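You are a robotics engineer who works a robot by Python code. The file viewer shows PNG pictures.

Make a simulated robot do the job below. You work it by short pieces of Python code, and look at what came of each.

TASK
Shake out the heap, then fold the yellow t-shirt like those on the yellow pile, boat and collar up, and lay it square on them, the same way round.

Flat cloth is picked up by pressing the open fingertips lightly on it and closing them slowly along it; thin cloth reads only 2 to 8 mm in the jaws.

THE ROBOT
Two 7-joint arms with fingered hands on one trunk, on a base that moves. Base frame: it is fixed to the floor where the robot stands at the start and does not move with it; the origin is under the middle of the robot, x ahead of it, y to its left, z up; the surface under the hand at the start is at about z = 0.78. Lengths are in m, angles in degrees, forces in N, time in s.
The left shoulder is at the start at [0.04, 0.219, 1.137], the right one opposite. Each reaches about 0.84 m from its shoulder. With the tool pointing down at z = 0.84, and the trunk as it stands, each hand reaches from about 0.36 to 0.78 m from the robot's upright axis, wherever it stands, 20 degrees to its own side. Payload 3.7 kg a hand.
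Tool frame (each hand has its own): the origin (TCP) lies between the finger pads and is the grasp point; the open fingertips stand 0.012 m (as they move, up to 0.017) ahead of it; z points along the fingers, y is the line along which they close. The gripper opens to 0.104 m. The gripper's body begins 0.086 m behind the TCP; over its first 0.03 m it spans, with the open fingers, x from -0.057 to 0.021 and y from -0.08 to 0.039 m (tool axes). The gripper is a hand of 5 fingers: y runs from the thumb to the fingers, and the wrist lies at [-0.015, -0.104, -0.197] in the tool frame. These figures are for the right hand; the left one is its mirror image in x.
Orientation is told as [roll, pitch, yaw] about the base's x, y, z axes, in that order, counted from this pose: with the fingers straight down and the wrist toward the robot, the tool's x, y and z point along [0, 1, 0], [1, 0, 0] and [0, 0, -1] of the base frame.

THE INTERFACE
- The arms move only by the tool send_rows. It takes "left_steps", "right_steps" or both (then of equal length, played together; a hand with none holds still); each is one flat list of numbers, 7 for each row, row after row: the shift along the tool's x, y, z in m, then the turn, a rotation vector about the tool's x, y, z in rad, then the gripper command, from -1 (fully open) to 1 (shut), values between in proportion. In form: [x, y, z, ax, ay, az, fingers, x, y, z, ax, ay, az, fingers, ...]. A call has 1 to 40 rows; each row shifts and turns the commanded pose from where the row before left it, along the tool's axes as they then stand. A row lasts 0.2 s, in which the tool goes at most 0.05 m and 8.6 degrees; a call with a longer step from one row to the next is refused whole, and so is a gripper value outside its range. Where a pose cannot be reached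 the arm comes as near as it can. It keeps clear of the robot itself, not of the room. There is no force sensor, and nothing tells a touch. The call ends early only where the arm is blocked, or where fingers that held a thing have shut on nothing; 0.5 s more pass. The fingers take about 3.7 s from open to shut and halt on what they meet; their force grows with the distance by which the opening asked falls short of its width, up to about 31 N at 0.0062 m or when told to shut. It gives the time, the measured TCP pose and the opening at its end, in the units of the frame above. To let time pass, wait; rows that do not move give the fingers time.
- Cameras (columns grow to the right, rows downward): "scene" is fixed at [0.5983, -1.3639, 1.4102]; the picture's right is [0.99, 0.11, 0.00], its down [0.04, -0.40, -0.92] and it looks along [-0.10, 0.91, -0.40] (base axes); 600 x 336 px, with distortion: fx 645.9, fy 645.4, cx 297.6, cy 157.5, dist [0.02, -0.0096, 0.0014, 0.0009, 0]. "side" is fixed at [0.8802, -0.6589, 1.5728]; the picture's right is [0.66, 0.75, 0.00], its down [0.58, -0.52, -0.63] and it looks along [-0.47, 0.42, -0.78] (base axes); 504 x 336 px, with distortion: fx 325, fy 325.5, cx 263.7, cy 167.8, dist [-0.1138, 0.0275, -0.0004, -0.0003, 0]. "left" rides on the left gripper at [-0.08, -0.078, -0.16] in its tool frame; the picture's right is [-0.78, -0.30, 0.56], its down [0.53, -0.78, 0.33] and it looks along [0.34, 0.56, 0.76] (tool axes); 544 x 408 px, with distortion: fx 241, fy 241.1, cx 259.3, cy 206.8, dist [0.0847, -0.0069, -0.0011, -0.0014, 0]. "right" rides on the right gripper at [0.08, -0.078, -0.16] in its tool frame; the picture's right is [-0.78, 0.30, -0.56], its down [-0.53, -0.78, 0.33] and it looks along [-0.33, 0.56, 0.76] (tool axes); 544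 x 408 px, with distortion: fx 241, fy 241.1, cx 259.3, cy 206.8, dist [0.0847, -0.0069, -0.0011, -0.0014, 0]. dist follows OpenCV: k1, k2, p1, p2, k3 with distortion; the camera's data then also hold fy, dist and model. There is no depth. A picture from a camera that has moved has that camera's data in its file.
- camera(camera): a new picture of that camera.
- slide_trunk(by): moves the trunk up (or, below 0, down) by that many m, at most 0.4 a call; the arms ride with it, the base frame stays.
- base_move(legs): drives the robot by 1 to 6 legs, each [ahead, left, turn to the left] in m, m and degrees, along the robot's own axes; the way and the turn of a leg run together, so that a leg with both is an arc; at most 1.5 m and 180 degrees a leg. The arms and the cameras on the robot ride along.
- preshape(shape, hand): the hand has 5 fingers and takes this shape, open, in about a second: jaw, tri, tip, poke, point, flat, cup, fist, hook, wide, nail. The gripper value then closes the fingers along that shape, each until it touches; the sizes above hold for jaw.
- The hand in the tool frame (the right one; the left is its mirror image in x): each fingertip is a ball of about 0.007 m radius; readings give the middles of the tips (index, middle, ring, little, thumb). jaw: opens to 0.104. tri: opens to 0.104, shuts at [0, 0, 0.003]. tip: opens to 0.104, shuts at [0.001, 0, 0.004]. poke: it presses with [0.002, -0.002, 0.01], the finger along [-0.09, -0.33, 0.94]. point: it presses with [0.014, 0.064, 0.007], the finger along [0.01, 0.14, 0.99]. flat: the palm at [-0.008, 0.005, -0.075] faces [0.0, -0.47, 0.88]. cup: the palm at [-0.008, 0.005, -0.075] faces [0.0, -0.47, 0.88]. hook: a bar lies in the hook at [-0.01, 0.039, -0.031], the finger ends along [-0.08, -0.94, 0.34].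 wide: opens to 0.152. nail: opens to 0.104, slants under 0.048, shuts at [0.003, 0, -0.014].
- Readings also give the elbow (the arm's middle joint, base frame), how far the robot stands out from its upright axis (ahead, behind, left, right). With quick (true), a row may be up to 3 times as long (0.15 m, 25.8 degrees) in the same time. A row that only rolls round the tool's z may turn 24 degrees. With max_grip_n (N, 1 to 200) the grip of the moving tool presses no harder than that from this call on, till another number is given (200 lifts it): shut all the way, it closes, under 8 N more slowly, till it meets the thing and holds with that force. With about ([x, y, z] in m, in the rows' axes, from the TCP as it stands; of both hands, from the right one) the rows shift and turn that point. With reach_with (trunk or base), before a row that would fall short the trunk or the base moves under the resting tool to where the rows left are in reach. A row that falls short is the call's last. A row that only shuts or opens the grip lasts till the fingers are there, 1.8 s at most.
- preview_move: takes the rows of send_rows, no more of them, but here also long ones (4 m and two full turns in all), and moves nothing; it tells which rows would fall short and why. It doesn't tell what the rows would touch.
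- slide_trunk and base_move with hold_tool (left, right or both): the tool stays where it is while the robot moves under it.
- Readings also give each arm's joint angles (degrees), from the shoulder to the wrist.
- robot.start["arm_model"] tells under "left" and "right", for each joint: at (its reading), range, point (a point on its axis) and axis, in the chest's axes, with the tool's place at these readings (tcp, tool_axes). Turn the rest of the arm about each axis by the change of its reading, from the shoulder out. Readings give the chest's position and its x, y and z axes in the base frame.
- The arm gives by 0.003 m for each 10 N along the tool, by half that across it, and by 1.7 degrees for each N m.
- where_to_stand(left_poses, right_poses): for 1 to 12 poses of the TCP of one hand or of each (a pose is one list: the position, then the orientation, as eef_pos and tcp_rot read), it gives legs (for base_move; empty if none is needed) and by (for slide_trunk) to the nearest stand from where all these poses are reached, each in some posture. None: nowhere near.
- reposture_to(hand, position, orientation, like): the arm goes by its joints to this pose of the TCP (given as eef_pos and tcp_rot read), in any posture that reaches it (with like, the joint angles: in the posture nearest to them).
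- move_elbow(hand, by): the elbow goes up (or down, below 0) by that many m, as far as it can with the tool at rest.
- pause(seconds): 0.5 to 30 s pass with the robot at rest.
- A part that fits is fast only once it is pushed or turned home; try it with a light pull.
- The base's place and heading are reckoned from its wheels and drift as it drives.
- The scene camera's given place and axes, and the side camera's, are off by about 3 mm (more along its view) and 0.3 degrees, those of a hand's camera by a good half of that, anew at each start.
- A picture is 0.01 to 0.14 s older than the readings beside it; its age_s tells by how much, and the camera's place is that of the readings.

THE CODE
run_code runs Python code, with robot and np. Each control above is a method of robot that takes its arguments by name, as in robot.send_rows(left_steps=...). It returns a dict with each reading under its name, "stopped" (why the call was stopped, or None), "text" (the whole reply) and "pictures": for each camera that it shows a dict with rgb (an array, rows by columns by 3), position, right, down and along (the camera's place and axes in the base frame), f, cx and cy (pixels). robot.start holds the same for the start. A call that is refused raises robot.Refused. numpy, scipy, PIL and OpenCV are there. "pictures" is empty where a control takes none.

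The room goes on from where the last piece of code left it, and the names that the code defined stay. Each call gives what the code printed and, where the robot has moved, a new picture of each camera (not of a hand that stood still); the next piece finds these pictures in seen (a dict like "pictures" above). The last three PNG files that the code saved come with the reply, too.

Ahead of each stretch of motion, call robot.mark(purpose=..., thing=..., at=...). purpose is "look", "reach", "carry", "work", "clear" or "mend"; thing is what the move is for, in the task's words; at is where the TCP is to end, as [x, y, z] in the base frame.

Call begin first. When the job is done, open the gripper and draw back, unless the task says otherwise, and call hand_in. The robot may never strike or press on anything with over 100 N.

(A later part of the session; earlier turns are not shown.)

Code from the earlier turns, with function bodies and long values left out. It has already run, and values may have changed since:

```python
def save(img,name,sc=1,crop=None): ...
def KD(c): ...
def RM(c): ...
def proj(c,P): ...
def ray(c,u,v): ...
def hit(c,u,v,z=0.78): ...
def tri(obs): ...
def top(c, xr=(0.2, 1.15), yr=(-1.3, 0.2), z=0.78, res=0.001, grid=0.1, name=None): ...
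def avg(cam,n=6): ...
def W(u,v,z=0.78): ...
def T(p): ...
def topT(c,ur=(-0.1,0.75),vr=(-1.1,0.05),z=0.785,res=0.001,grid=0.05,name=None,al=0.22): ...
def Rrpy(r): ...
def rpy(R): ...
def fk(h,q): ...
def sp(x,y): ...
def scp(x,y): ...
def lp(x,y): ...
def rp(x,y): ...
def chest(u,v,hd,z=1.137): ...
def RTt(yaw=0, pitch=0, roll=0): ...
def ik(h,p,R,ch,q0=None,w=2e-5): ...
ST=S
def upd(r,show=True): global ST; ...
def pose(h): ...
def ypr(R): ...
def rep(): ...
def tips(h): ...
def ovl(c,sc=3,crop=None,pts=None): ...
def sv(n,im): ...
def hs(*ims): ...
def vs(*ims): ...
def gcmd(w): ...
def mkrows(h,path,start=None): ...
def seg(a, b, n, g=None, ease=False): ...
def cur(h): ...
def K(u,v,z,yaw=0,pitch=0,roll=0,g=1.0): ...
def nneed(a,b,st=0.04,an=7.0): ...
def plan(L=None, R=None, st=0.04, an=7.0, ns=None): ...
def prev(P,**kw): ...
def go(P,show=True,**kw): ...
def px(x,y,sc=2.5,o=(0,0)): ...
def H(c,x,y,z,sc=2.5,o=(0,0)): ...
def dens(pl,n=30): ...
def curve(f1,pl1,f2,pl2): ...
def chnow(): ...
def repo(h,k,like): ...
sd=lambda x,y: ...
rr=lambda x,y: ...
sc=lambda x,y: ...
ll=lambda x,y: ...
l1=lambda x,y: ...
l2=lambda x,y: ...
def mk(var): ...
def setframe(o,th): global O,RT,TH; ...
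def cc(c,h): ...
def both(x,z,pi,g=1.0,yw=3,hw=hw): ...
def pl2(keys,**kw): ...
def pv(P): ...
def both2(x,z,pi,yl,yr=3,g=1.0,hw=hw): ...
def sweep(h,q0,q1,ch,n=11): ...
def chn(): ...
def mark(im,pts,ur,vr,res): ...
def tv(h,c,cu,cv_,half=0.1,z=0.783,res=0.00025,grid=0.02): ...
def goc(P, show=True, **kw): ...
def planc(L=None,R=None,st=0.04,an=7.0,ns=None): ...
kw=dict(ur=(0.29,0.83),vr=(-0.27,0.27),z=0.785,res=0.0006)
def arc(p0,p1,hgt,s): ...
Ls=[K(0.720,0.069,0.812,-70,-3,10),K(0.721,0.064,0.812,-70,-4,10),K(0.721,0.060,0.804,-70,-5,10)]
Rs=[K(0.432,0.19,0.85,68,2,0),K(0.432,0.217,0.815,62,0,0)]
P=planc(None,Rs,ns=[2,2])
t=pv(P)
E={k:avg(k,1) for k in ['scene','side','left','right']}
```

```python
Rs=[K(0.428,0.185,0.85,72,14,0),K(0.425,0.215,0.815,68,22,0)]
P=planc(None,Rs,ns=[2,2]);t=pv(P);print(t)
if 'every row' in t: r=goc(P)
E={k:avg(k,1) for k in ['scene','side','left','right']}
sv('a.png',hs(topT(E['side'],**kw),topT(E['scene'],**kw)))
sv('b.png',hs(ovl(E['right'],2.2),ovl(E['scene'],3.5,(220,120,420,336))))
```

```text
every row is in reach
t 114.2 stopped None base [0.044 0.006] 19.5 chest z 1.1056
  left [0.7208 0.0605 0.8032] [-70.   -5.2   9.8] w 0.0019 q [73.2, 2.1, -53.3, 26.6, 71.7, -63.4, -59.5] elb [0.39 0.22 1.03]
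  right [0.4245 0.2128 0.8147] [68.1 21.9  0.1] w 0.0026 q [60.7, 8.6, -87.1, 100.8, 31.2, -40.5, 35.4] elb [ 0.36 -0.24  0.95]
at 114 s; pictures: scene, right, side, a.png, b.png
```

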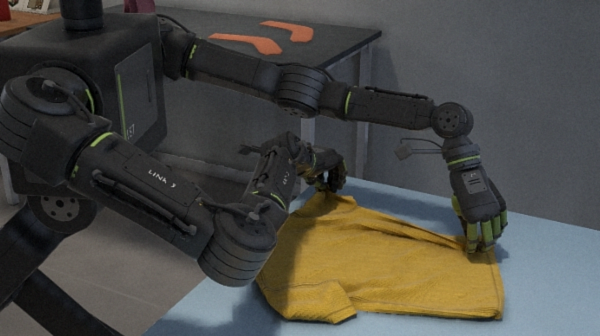

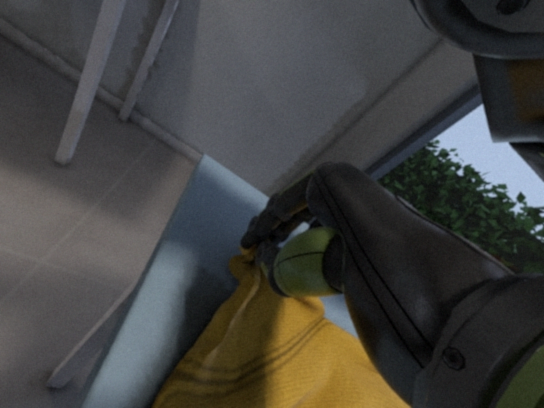

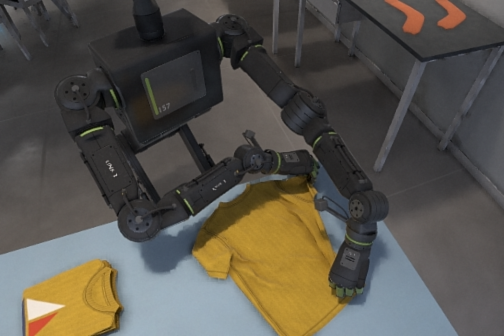

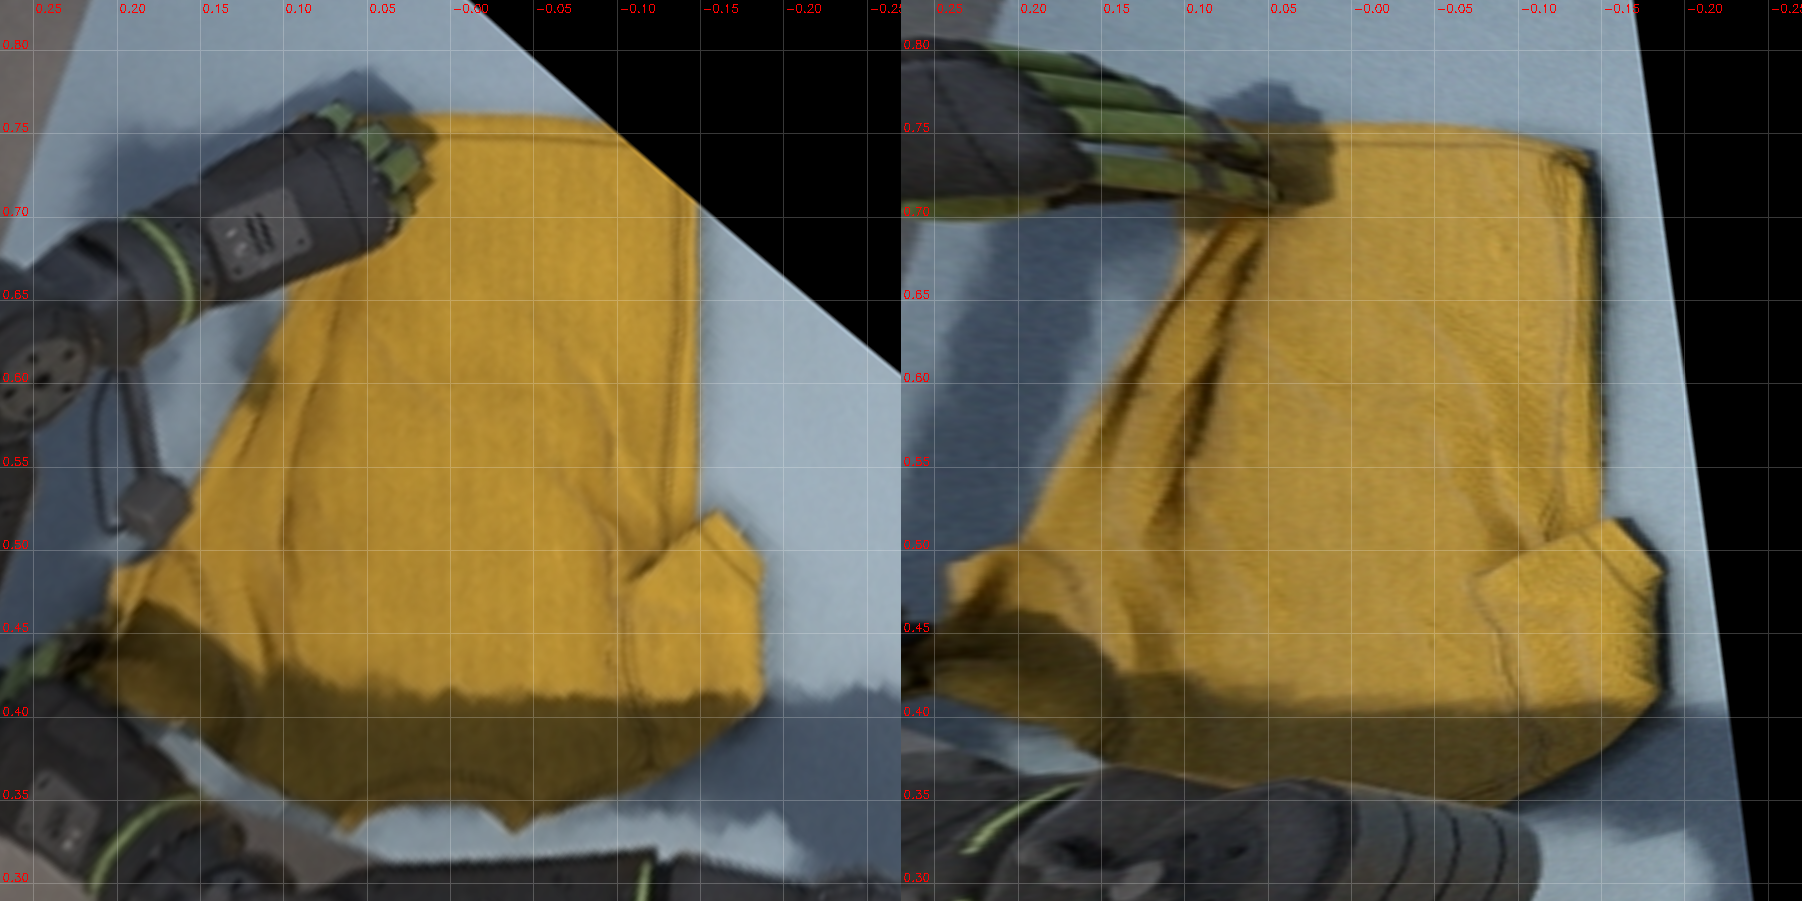

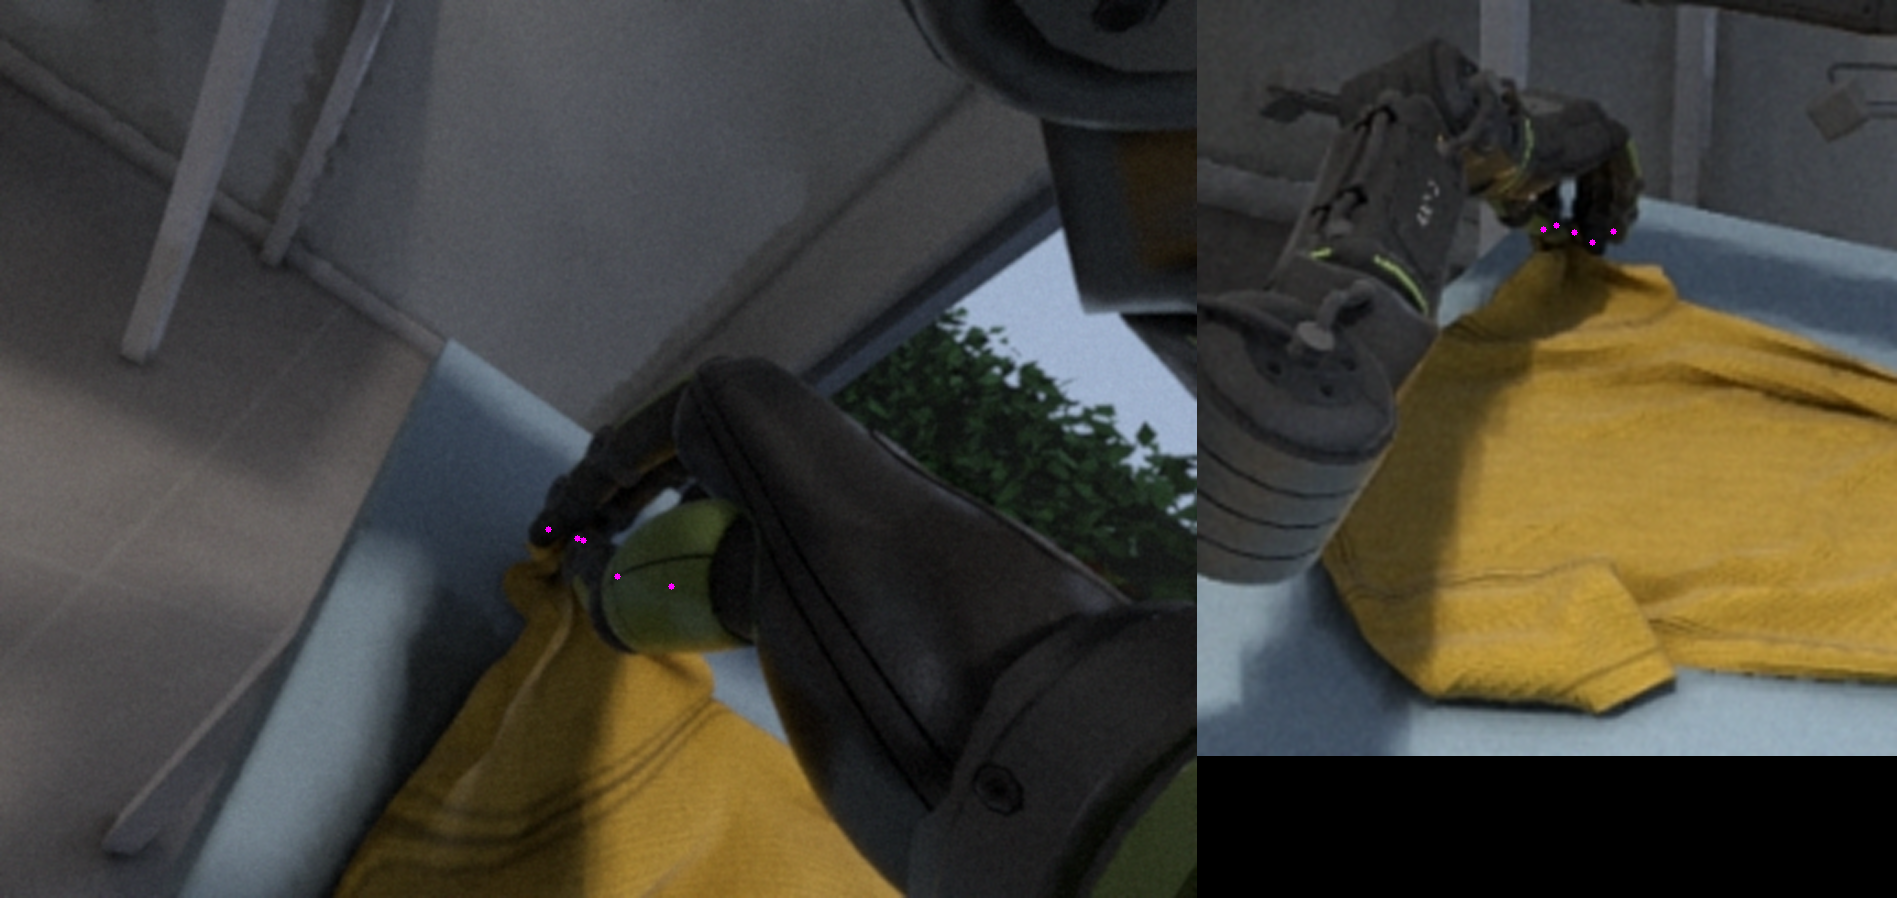

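```python
robot.mark(purpose='work',thing='fold the left sleeve of the yellow t-shirt in',at=W(0.43,0.02,0.805).tolist())
Rs=[K(0.427,0.185,0.845,73,20,0),K(0.428,0.15,0.862,79,18,0),K(0.43,0.11,0.866,86,16,0),K(0.43,0.07,0.853,93,15,0),K(0.43,0.04,0.83,98,15,0),K(0.43,0.022,0.808,100,15,0)]
P=planc(None,Rs,ns=[2]*6);t=pv(P);print(t)
if 'every row' in t: r=goc(P)
E={k:avg(k,1) for k in ['scene','side','left','right']}
sv('a.png',hs(topT(E['side'],**kw),topT(E['scene'],**kw)))
sv('b.png',hs(tv('right',E['right'],0.42,0.03,0.12,0.79,0.0003),tv('left',E['left'],0.66,0.06,0.12,0.788,0.0003)))
```

```text
every row is in reach
t 117.6 stopped None base [0.044 0.006] 19.5 chest z 1.1055
  left [0.721  0.0592 0.8035] [-70.   -5.2   9.9] w 0.0019 q [73.2, 2.0, -53.2, 26.5, 71.7, -63.4, -59.5] elb [0.39 0.22 1.03]
  right [0.4291 0.0194 0.8081] [ 1.001e+02  1.500e+01 -1.000e-01] w 0.0026 q [69.9, 35.5, -88.5, 101.1, 111.2, -43.7, -53.2] elb [ 0.33 -0.38  1.01]
at 118 s; pictures: scene, right, side, a.png, b.png
```

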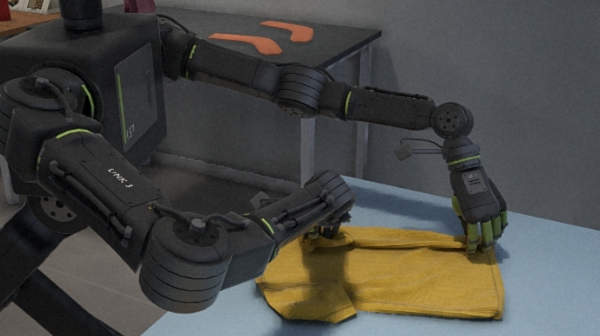

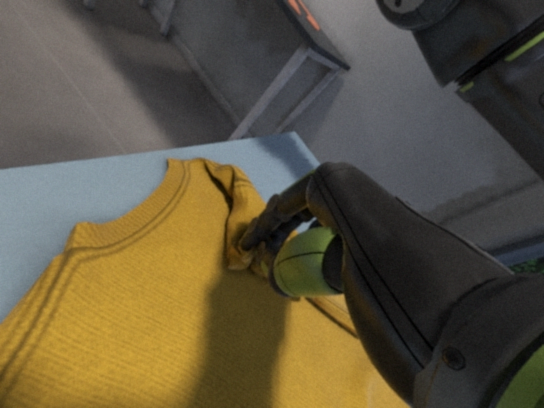

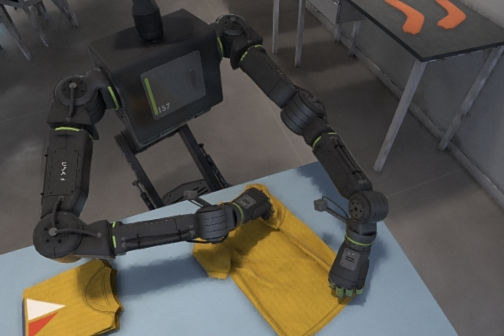

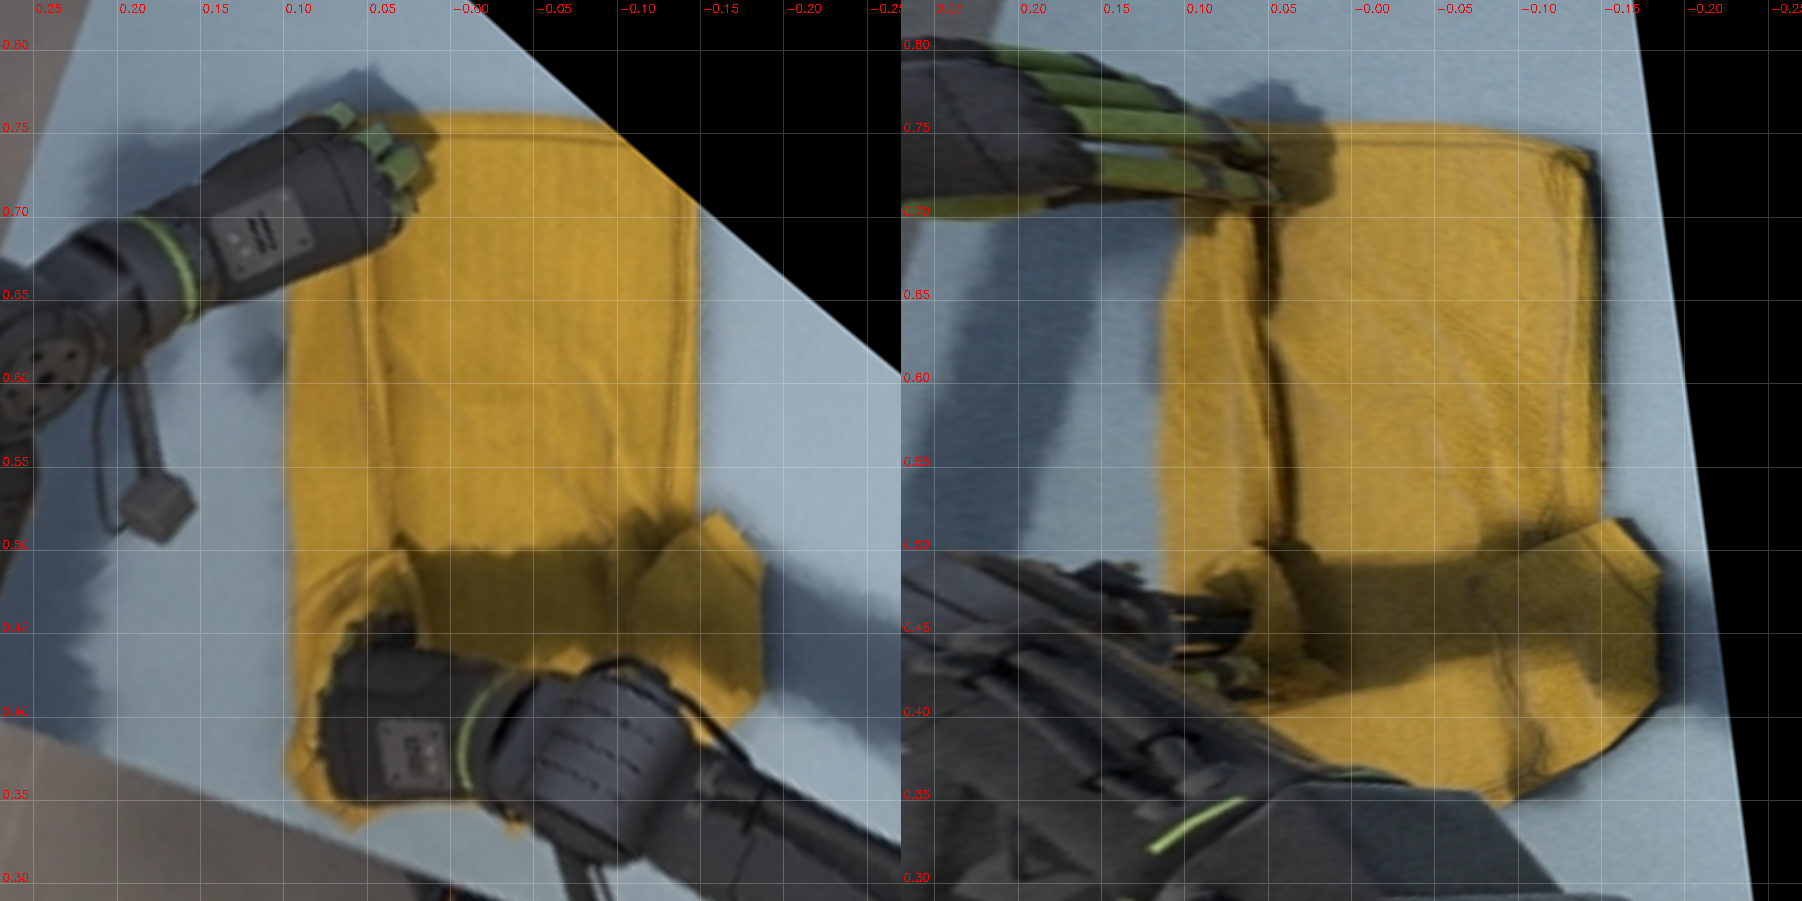

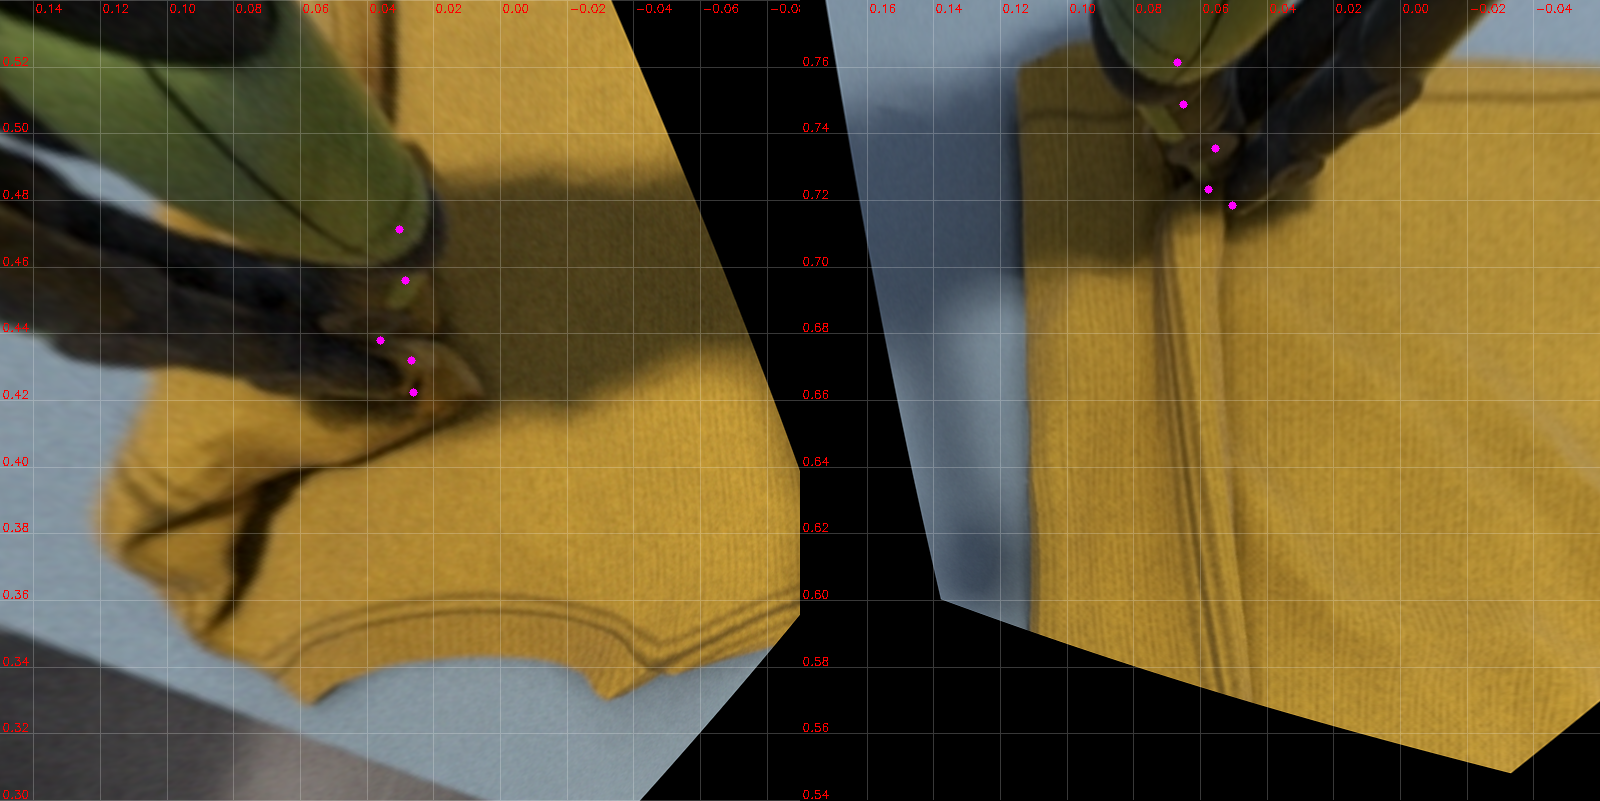

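```python
r=goc(planc([K(0.721,0.058,0.803,-70,-5,10)],[K(0.434,0.010,0.802,100,15,0)],ns=[2]),False)
g=gcmd(0.028)
robot.mark(purpose='clear',thing='left side of the yellow t-shirt',at=W(0.43,-0.01,0.87).tolist())
r=goc(planc([K(0.721,0.055,0.805,-70,-5,10,g)],[K(0.434,0.004,0.806,100,15,0,g)],ns=[4]),False)
print(ST['left_gripper_width'],ST['right_gripper_width'])
g2=gcmd(0.04)
r=goc(planc([K(0.72,0.045,0.825,-70,-5,10,g2),K(0.70,0.04,0.87,-68,-3,8,g2)],[K(0.434,-0.008,0.825,100,15,0,g2),K(0.45,-0.04,0.87,92,10,0,g2)],ns=[2,2]))
E={k:avg(k,1) for k in ['scene','side','left','right']}
sv('a.png',hs(topT(E['side'],**kw),topT(E['scene'],**kw)))
sv('b.png',hs(ovl(E['left'],1.8),ovl(E['right'],1.8)))
```

```text
0.0259 0.0262
t 121.0 stopped None base [0.044 0.006] 19.5 chest z 1.1051
  left [0.6993 0.0399 0.8694] [-68.3  -3.3   8. ] w 0.0371 q [74.5, 8.2, -55.3, 45.4, 72.0, -69.8, -43.2] elb [0.39 0.25 1.03]
  right [ 0.4493 -0.0422  0.8707] [92.1 10.1 -0.2] w 0.0371 q [79.7, 45.3, -87.6, 107.9, 110.4, -48.1, -41.5] elb [ 0.31 -0.43  1.06]
at 121 s; pictures: scene, right, left, side, a.png, b.png
```

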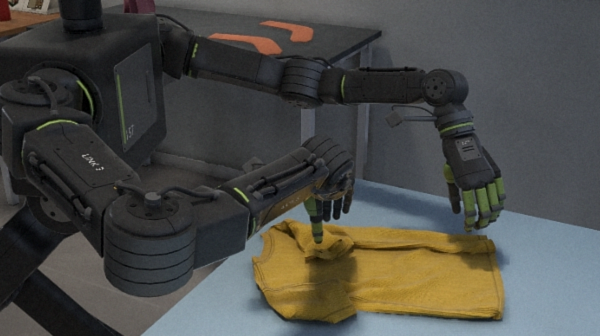

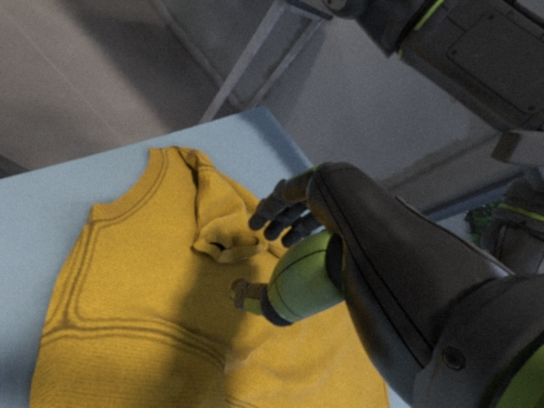

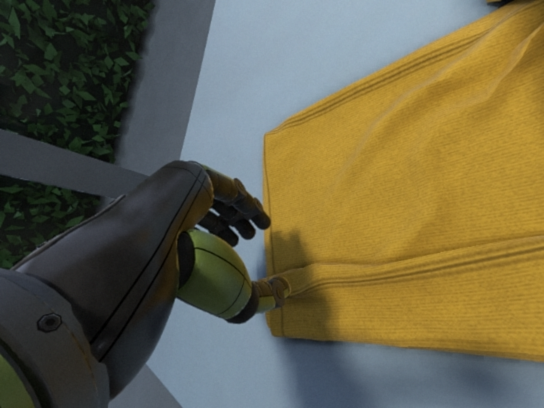

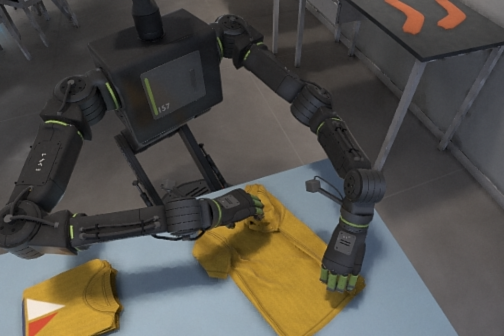

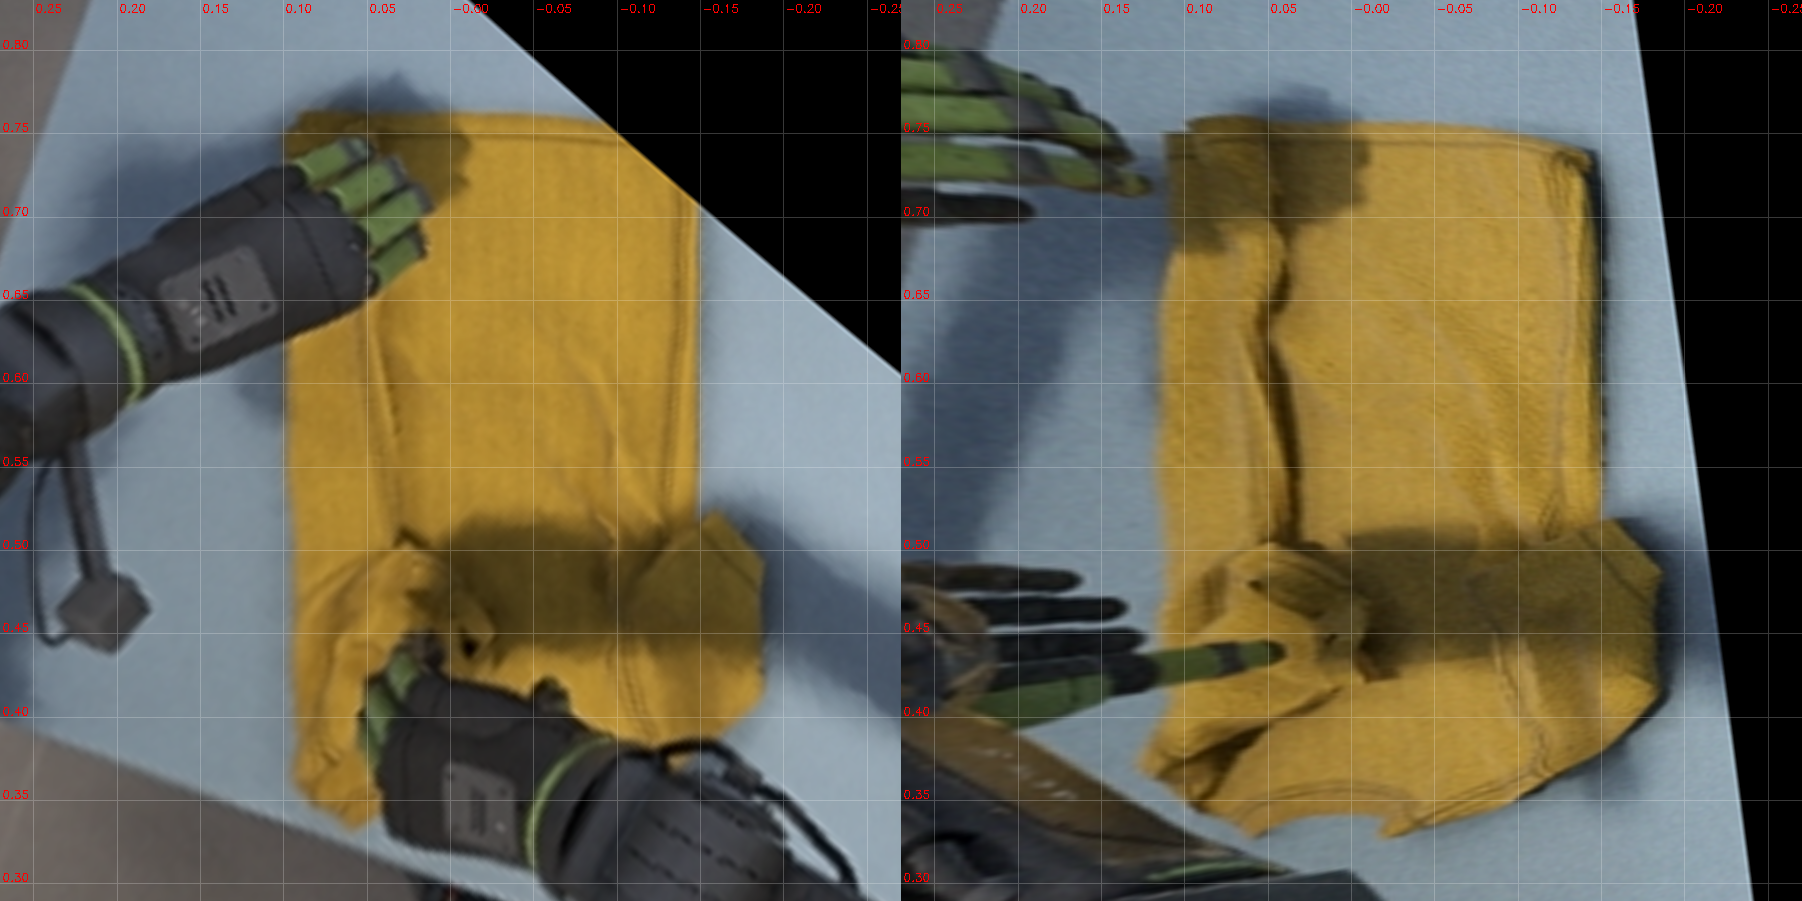

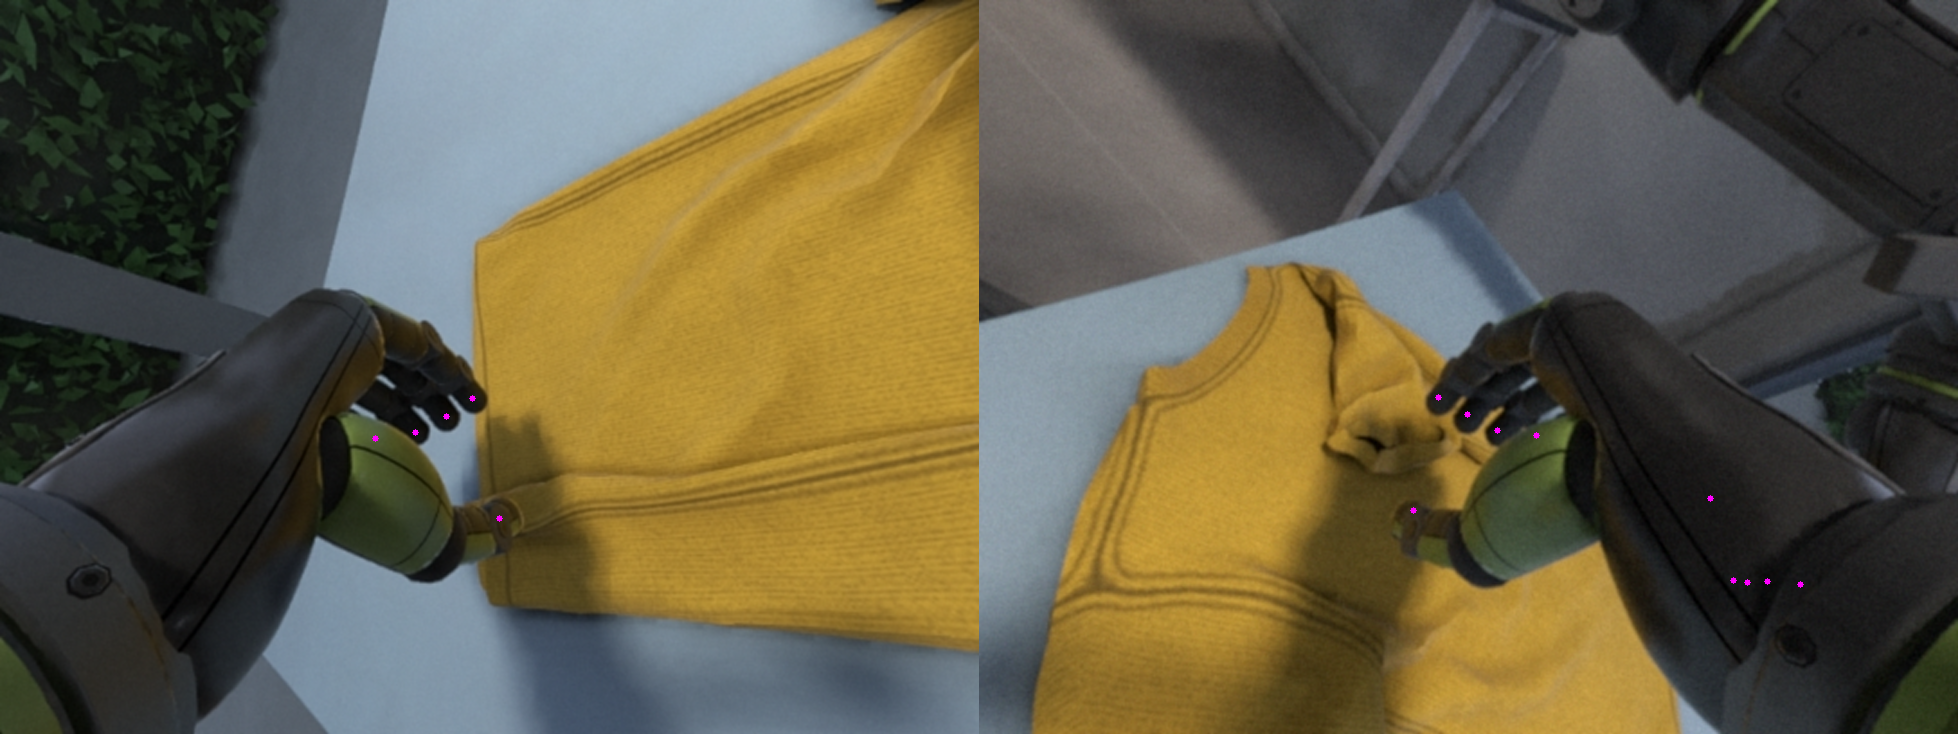

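```python
g=gcmd(0.044)
Ls=[K(0.56,0.04,0.875,-62,0,3,g),K(0.45,-0.08,0.86,-70,0,0,g),K(0.43,-0.172,0.835,-75,0,0,g)]
Rs=[K(0.56,-0.15,0.875,72,3,0,g),K(0.68,-0.145,0.86,66,0,-4,g),K(0.70,-0.138,0.835,66,0,-4,g)]
P=planc(Ls,Rs,st=0.04);t=pv(P);print(t)
if 'every row' in t:
    robot.mark(purpose='reach',thing='right hem corner and right sleeve',at=W(0.70,-0.138,0.79).tolist())
    r=goc(P)
E={k:avg(k,2) for k in ['side','scene','left','right']}
sv('a.png',hs(tv('left',E['left'],0.44,-0.14,z=0.787),tv('right',E['right'],0.69,-0.12)))
sv('b.png',hs(topT(E['side'],**kw),topT(E['scene'],**kw)))
```

```text
every row is in reach
t 124.5 stopped None base [0.044 0.006] 19.5 chest z 1.1065
  left [ 0.4296 -0.172   0.8339] [-74.9  -0.3  -0.2] w 0.0419 q [58.2, 0.8, -68.8, 93.5, 53.6, -72.8, 6.3] elb [0.36 0.21 0.95]
  right [ 0.7    -0.1398  0.8353] [66.3 -0.1 -4.1] w 0.0422 q [81.4, 22.6, -85.7, 43.9, 110.9, -57.8, -55.7] elb [ 0.38 -0.32  1.06]
at 125 s; pictures: scene, right, left, side, a.png, b.png
```

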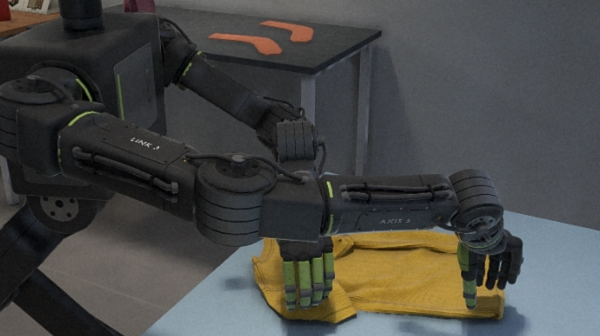

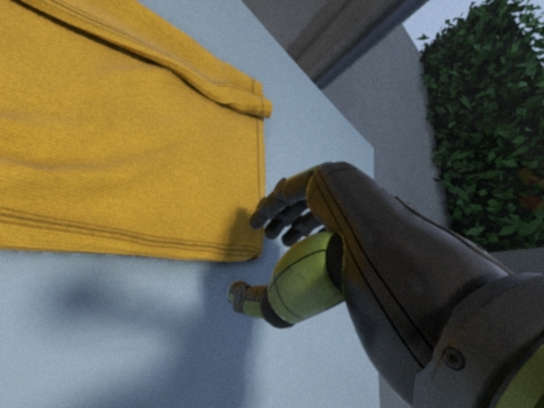

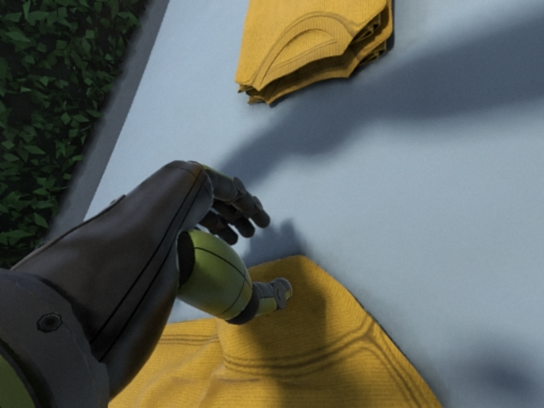

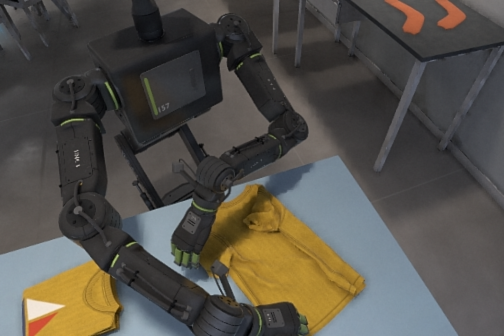

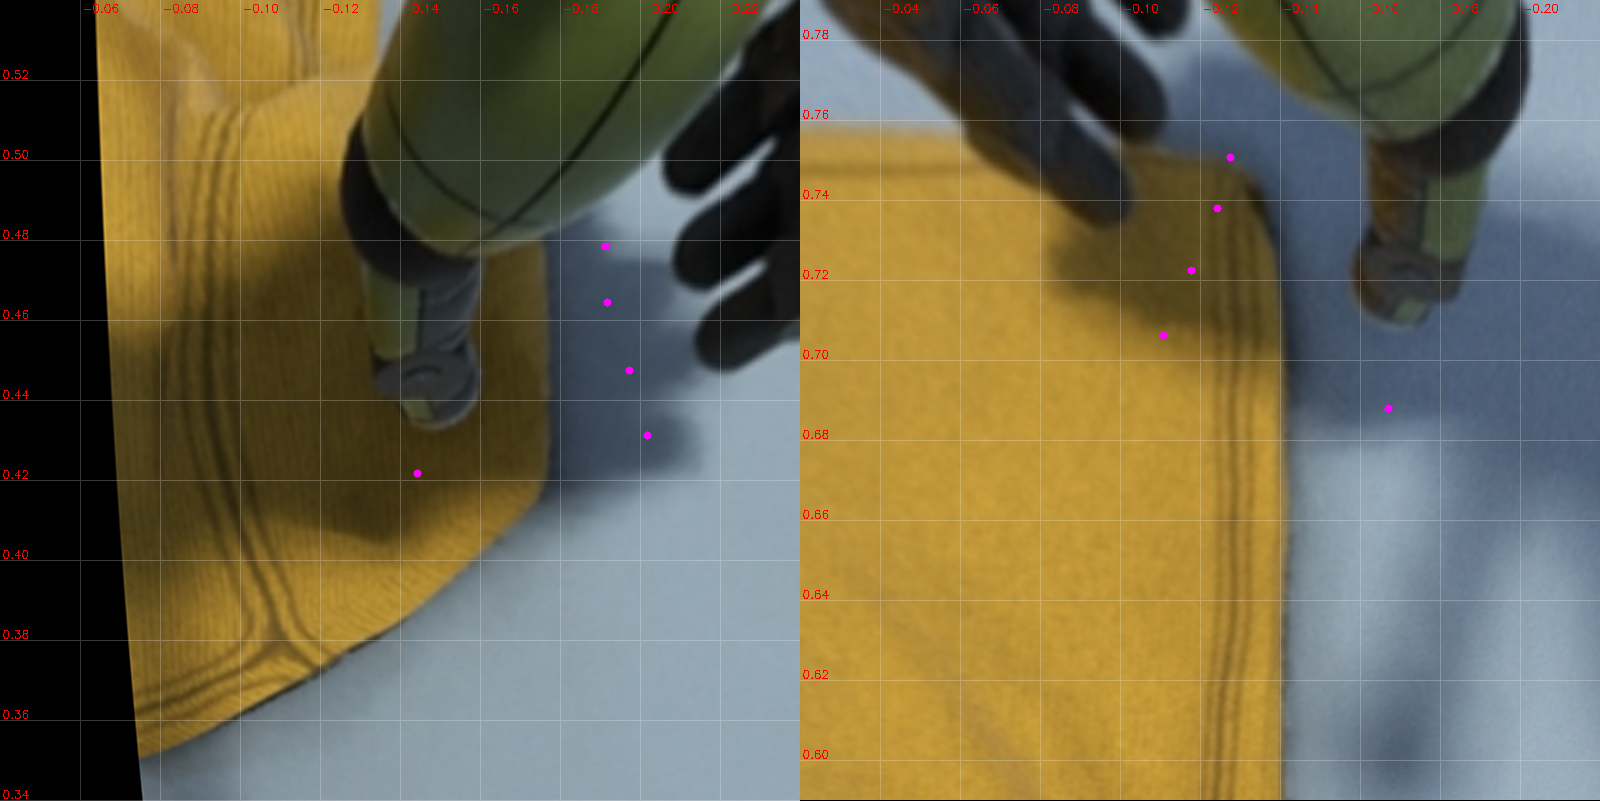

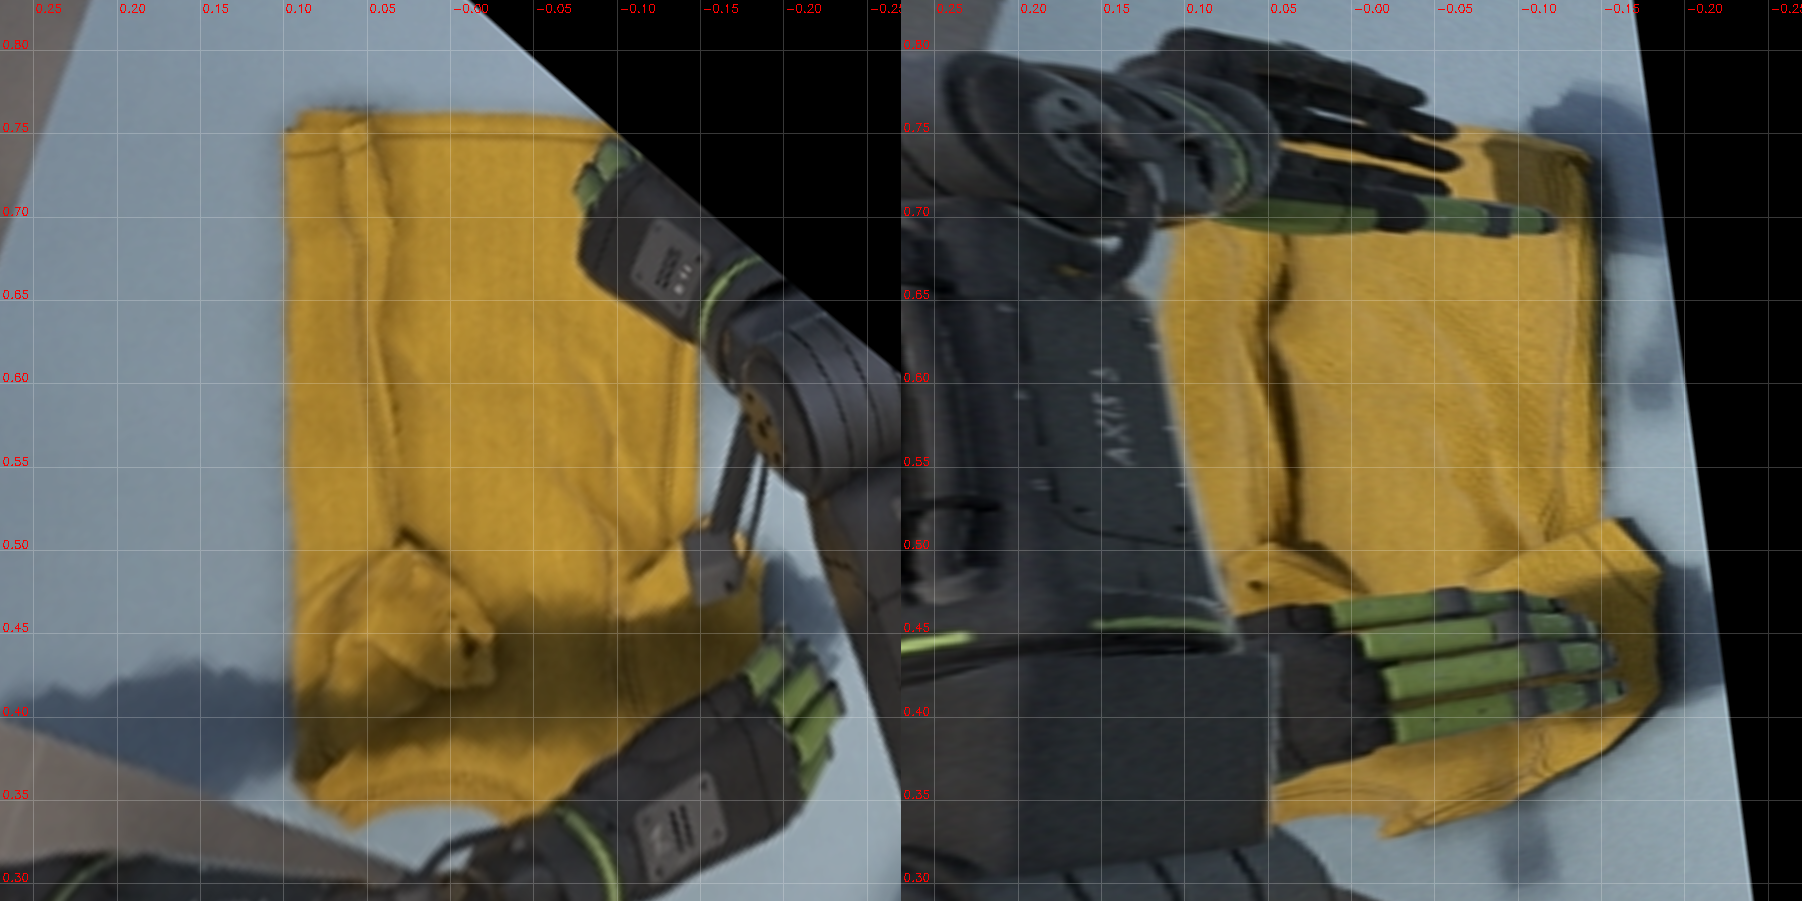

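```python
P=planc([K(0.428,-0.176,0.805,-75,0,0,g),K(0.428,-0.176,0.791,-75,0,0,g)],[K(0.702,-0.139,0.805,66,0,-4,g),K(0.702,-0.139,0.790,66,0,-4,g)],ns=[2,3])
t=pv(P);print(t)
if 'every row' in t:
    r=goc(P)
    dl=T(pose('left')[0])[2]-0.791; dr=T(pose('right')[0])[2]-0.790; print(dl,dr)
    zl=0.791-(0.002 if dl<0.001 else 0)+(dl-0.003 if dl>0.003 else 0); zr=0.790-(0.002 if dr<0.001 else 0)+(dr-0.003 if dr>0.003 else 0)
    P=planc([K(0.428,-0.176,zl,-75,0,0,g),K(0.425,-0.166,zl,-75,0,0,1.0)],[K(0.702,-0.139,zr,66,0,-4,g),K(0.707,-0.127,zr,66,0,-4,1.0)],ns=[1,10])
    r=goc(P)
for h in ('left','right'): print(ST[h+'_fingertips'],(tips(h)[:,2]-0.007).round(4))
E={k:avg(k,1) for k in ['scene','side','left','right']}
sv('a.png',hs(ovl(E['left'],4,(170,150,390,370)),ovl(E['right'],4,(150,150,370,370))))
sv('b.png',hs(topT(E['side'],**kw),topT(E['scene'],**kw)))
```

```text
every row is in reach
t 126.0 stopped None base [0.044 0.006] 19.5 chest z 1.1066
  left [ 0.4277 -0.1764  0.792 ] [-74.9  -0.4  -0.2] w 0.0422 q [54.5, 0.6, -71.5, 90.3, 50.5, -68.2, 4.4] elb [0.34 0.21 0.93]
  right [ 0.7014 -0.141   0.7915] [66.3  0.1 -4.2] w 0.0422 q [76.7, 19.9, -83.8, 38.1, 110.7, -55.9, -61.2] elb [ 0.38 -0.31  1.04]
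0.0010000000000000009 0.0014999999999999458
t 128.7 stopped None base [0.044 0.006] 19.5 chest z 1.1066
  left [ 0.4252 -0.1671  0.7913] [-74.9  -0.2  -0.2] w 0.0058 q [53.9, 2.4, -71.3, 92.6, 50.5, -68.5, 4.6] elb [0.34 0.22 0.92]
  right [ 0.7072 -0.1291  0.7912] [66.3 -0.  -4.2] w 0.0051 q [76.9, 16.9, -83.3, 34.3, 110.6, -56.3, -62.0] elb [ 0.38 -0.29  1.04]
[[-0.0074, 0.0114, 0.0042], [0.0098, 0.0071, 0.0022], [0.0275, 0.0049, -0.0001], [0.042, 0.0081, -0.0121], [-0.0037, 0.0003, -0.0004]] [0.7801 0.782  0.7843 0.7962 0.7847]
[[0.0085, 0.0032, 0.0012], [-0.0115, 0.0071, 0.0001], [-0.028, 0.008, 0.0005], [-0.0435, 0.0097, -0.0117], [0.0005, 0.0128, -0.0068]] [0.7824 0.7849 0.7858 0.7991 0.7909]
at 129 s; pictures: scene, right, left, side, a.png, b.png
```

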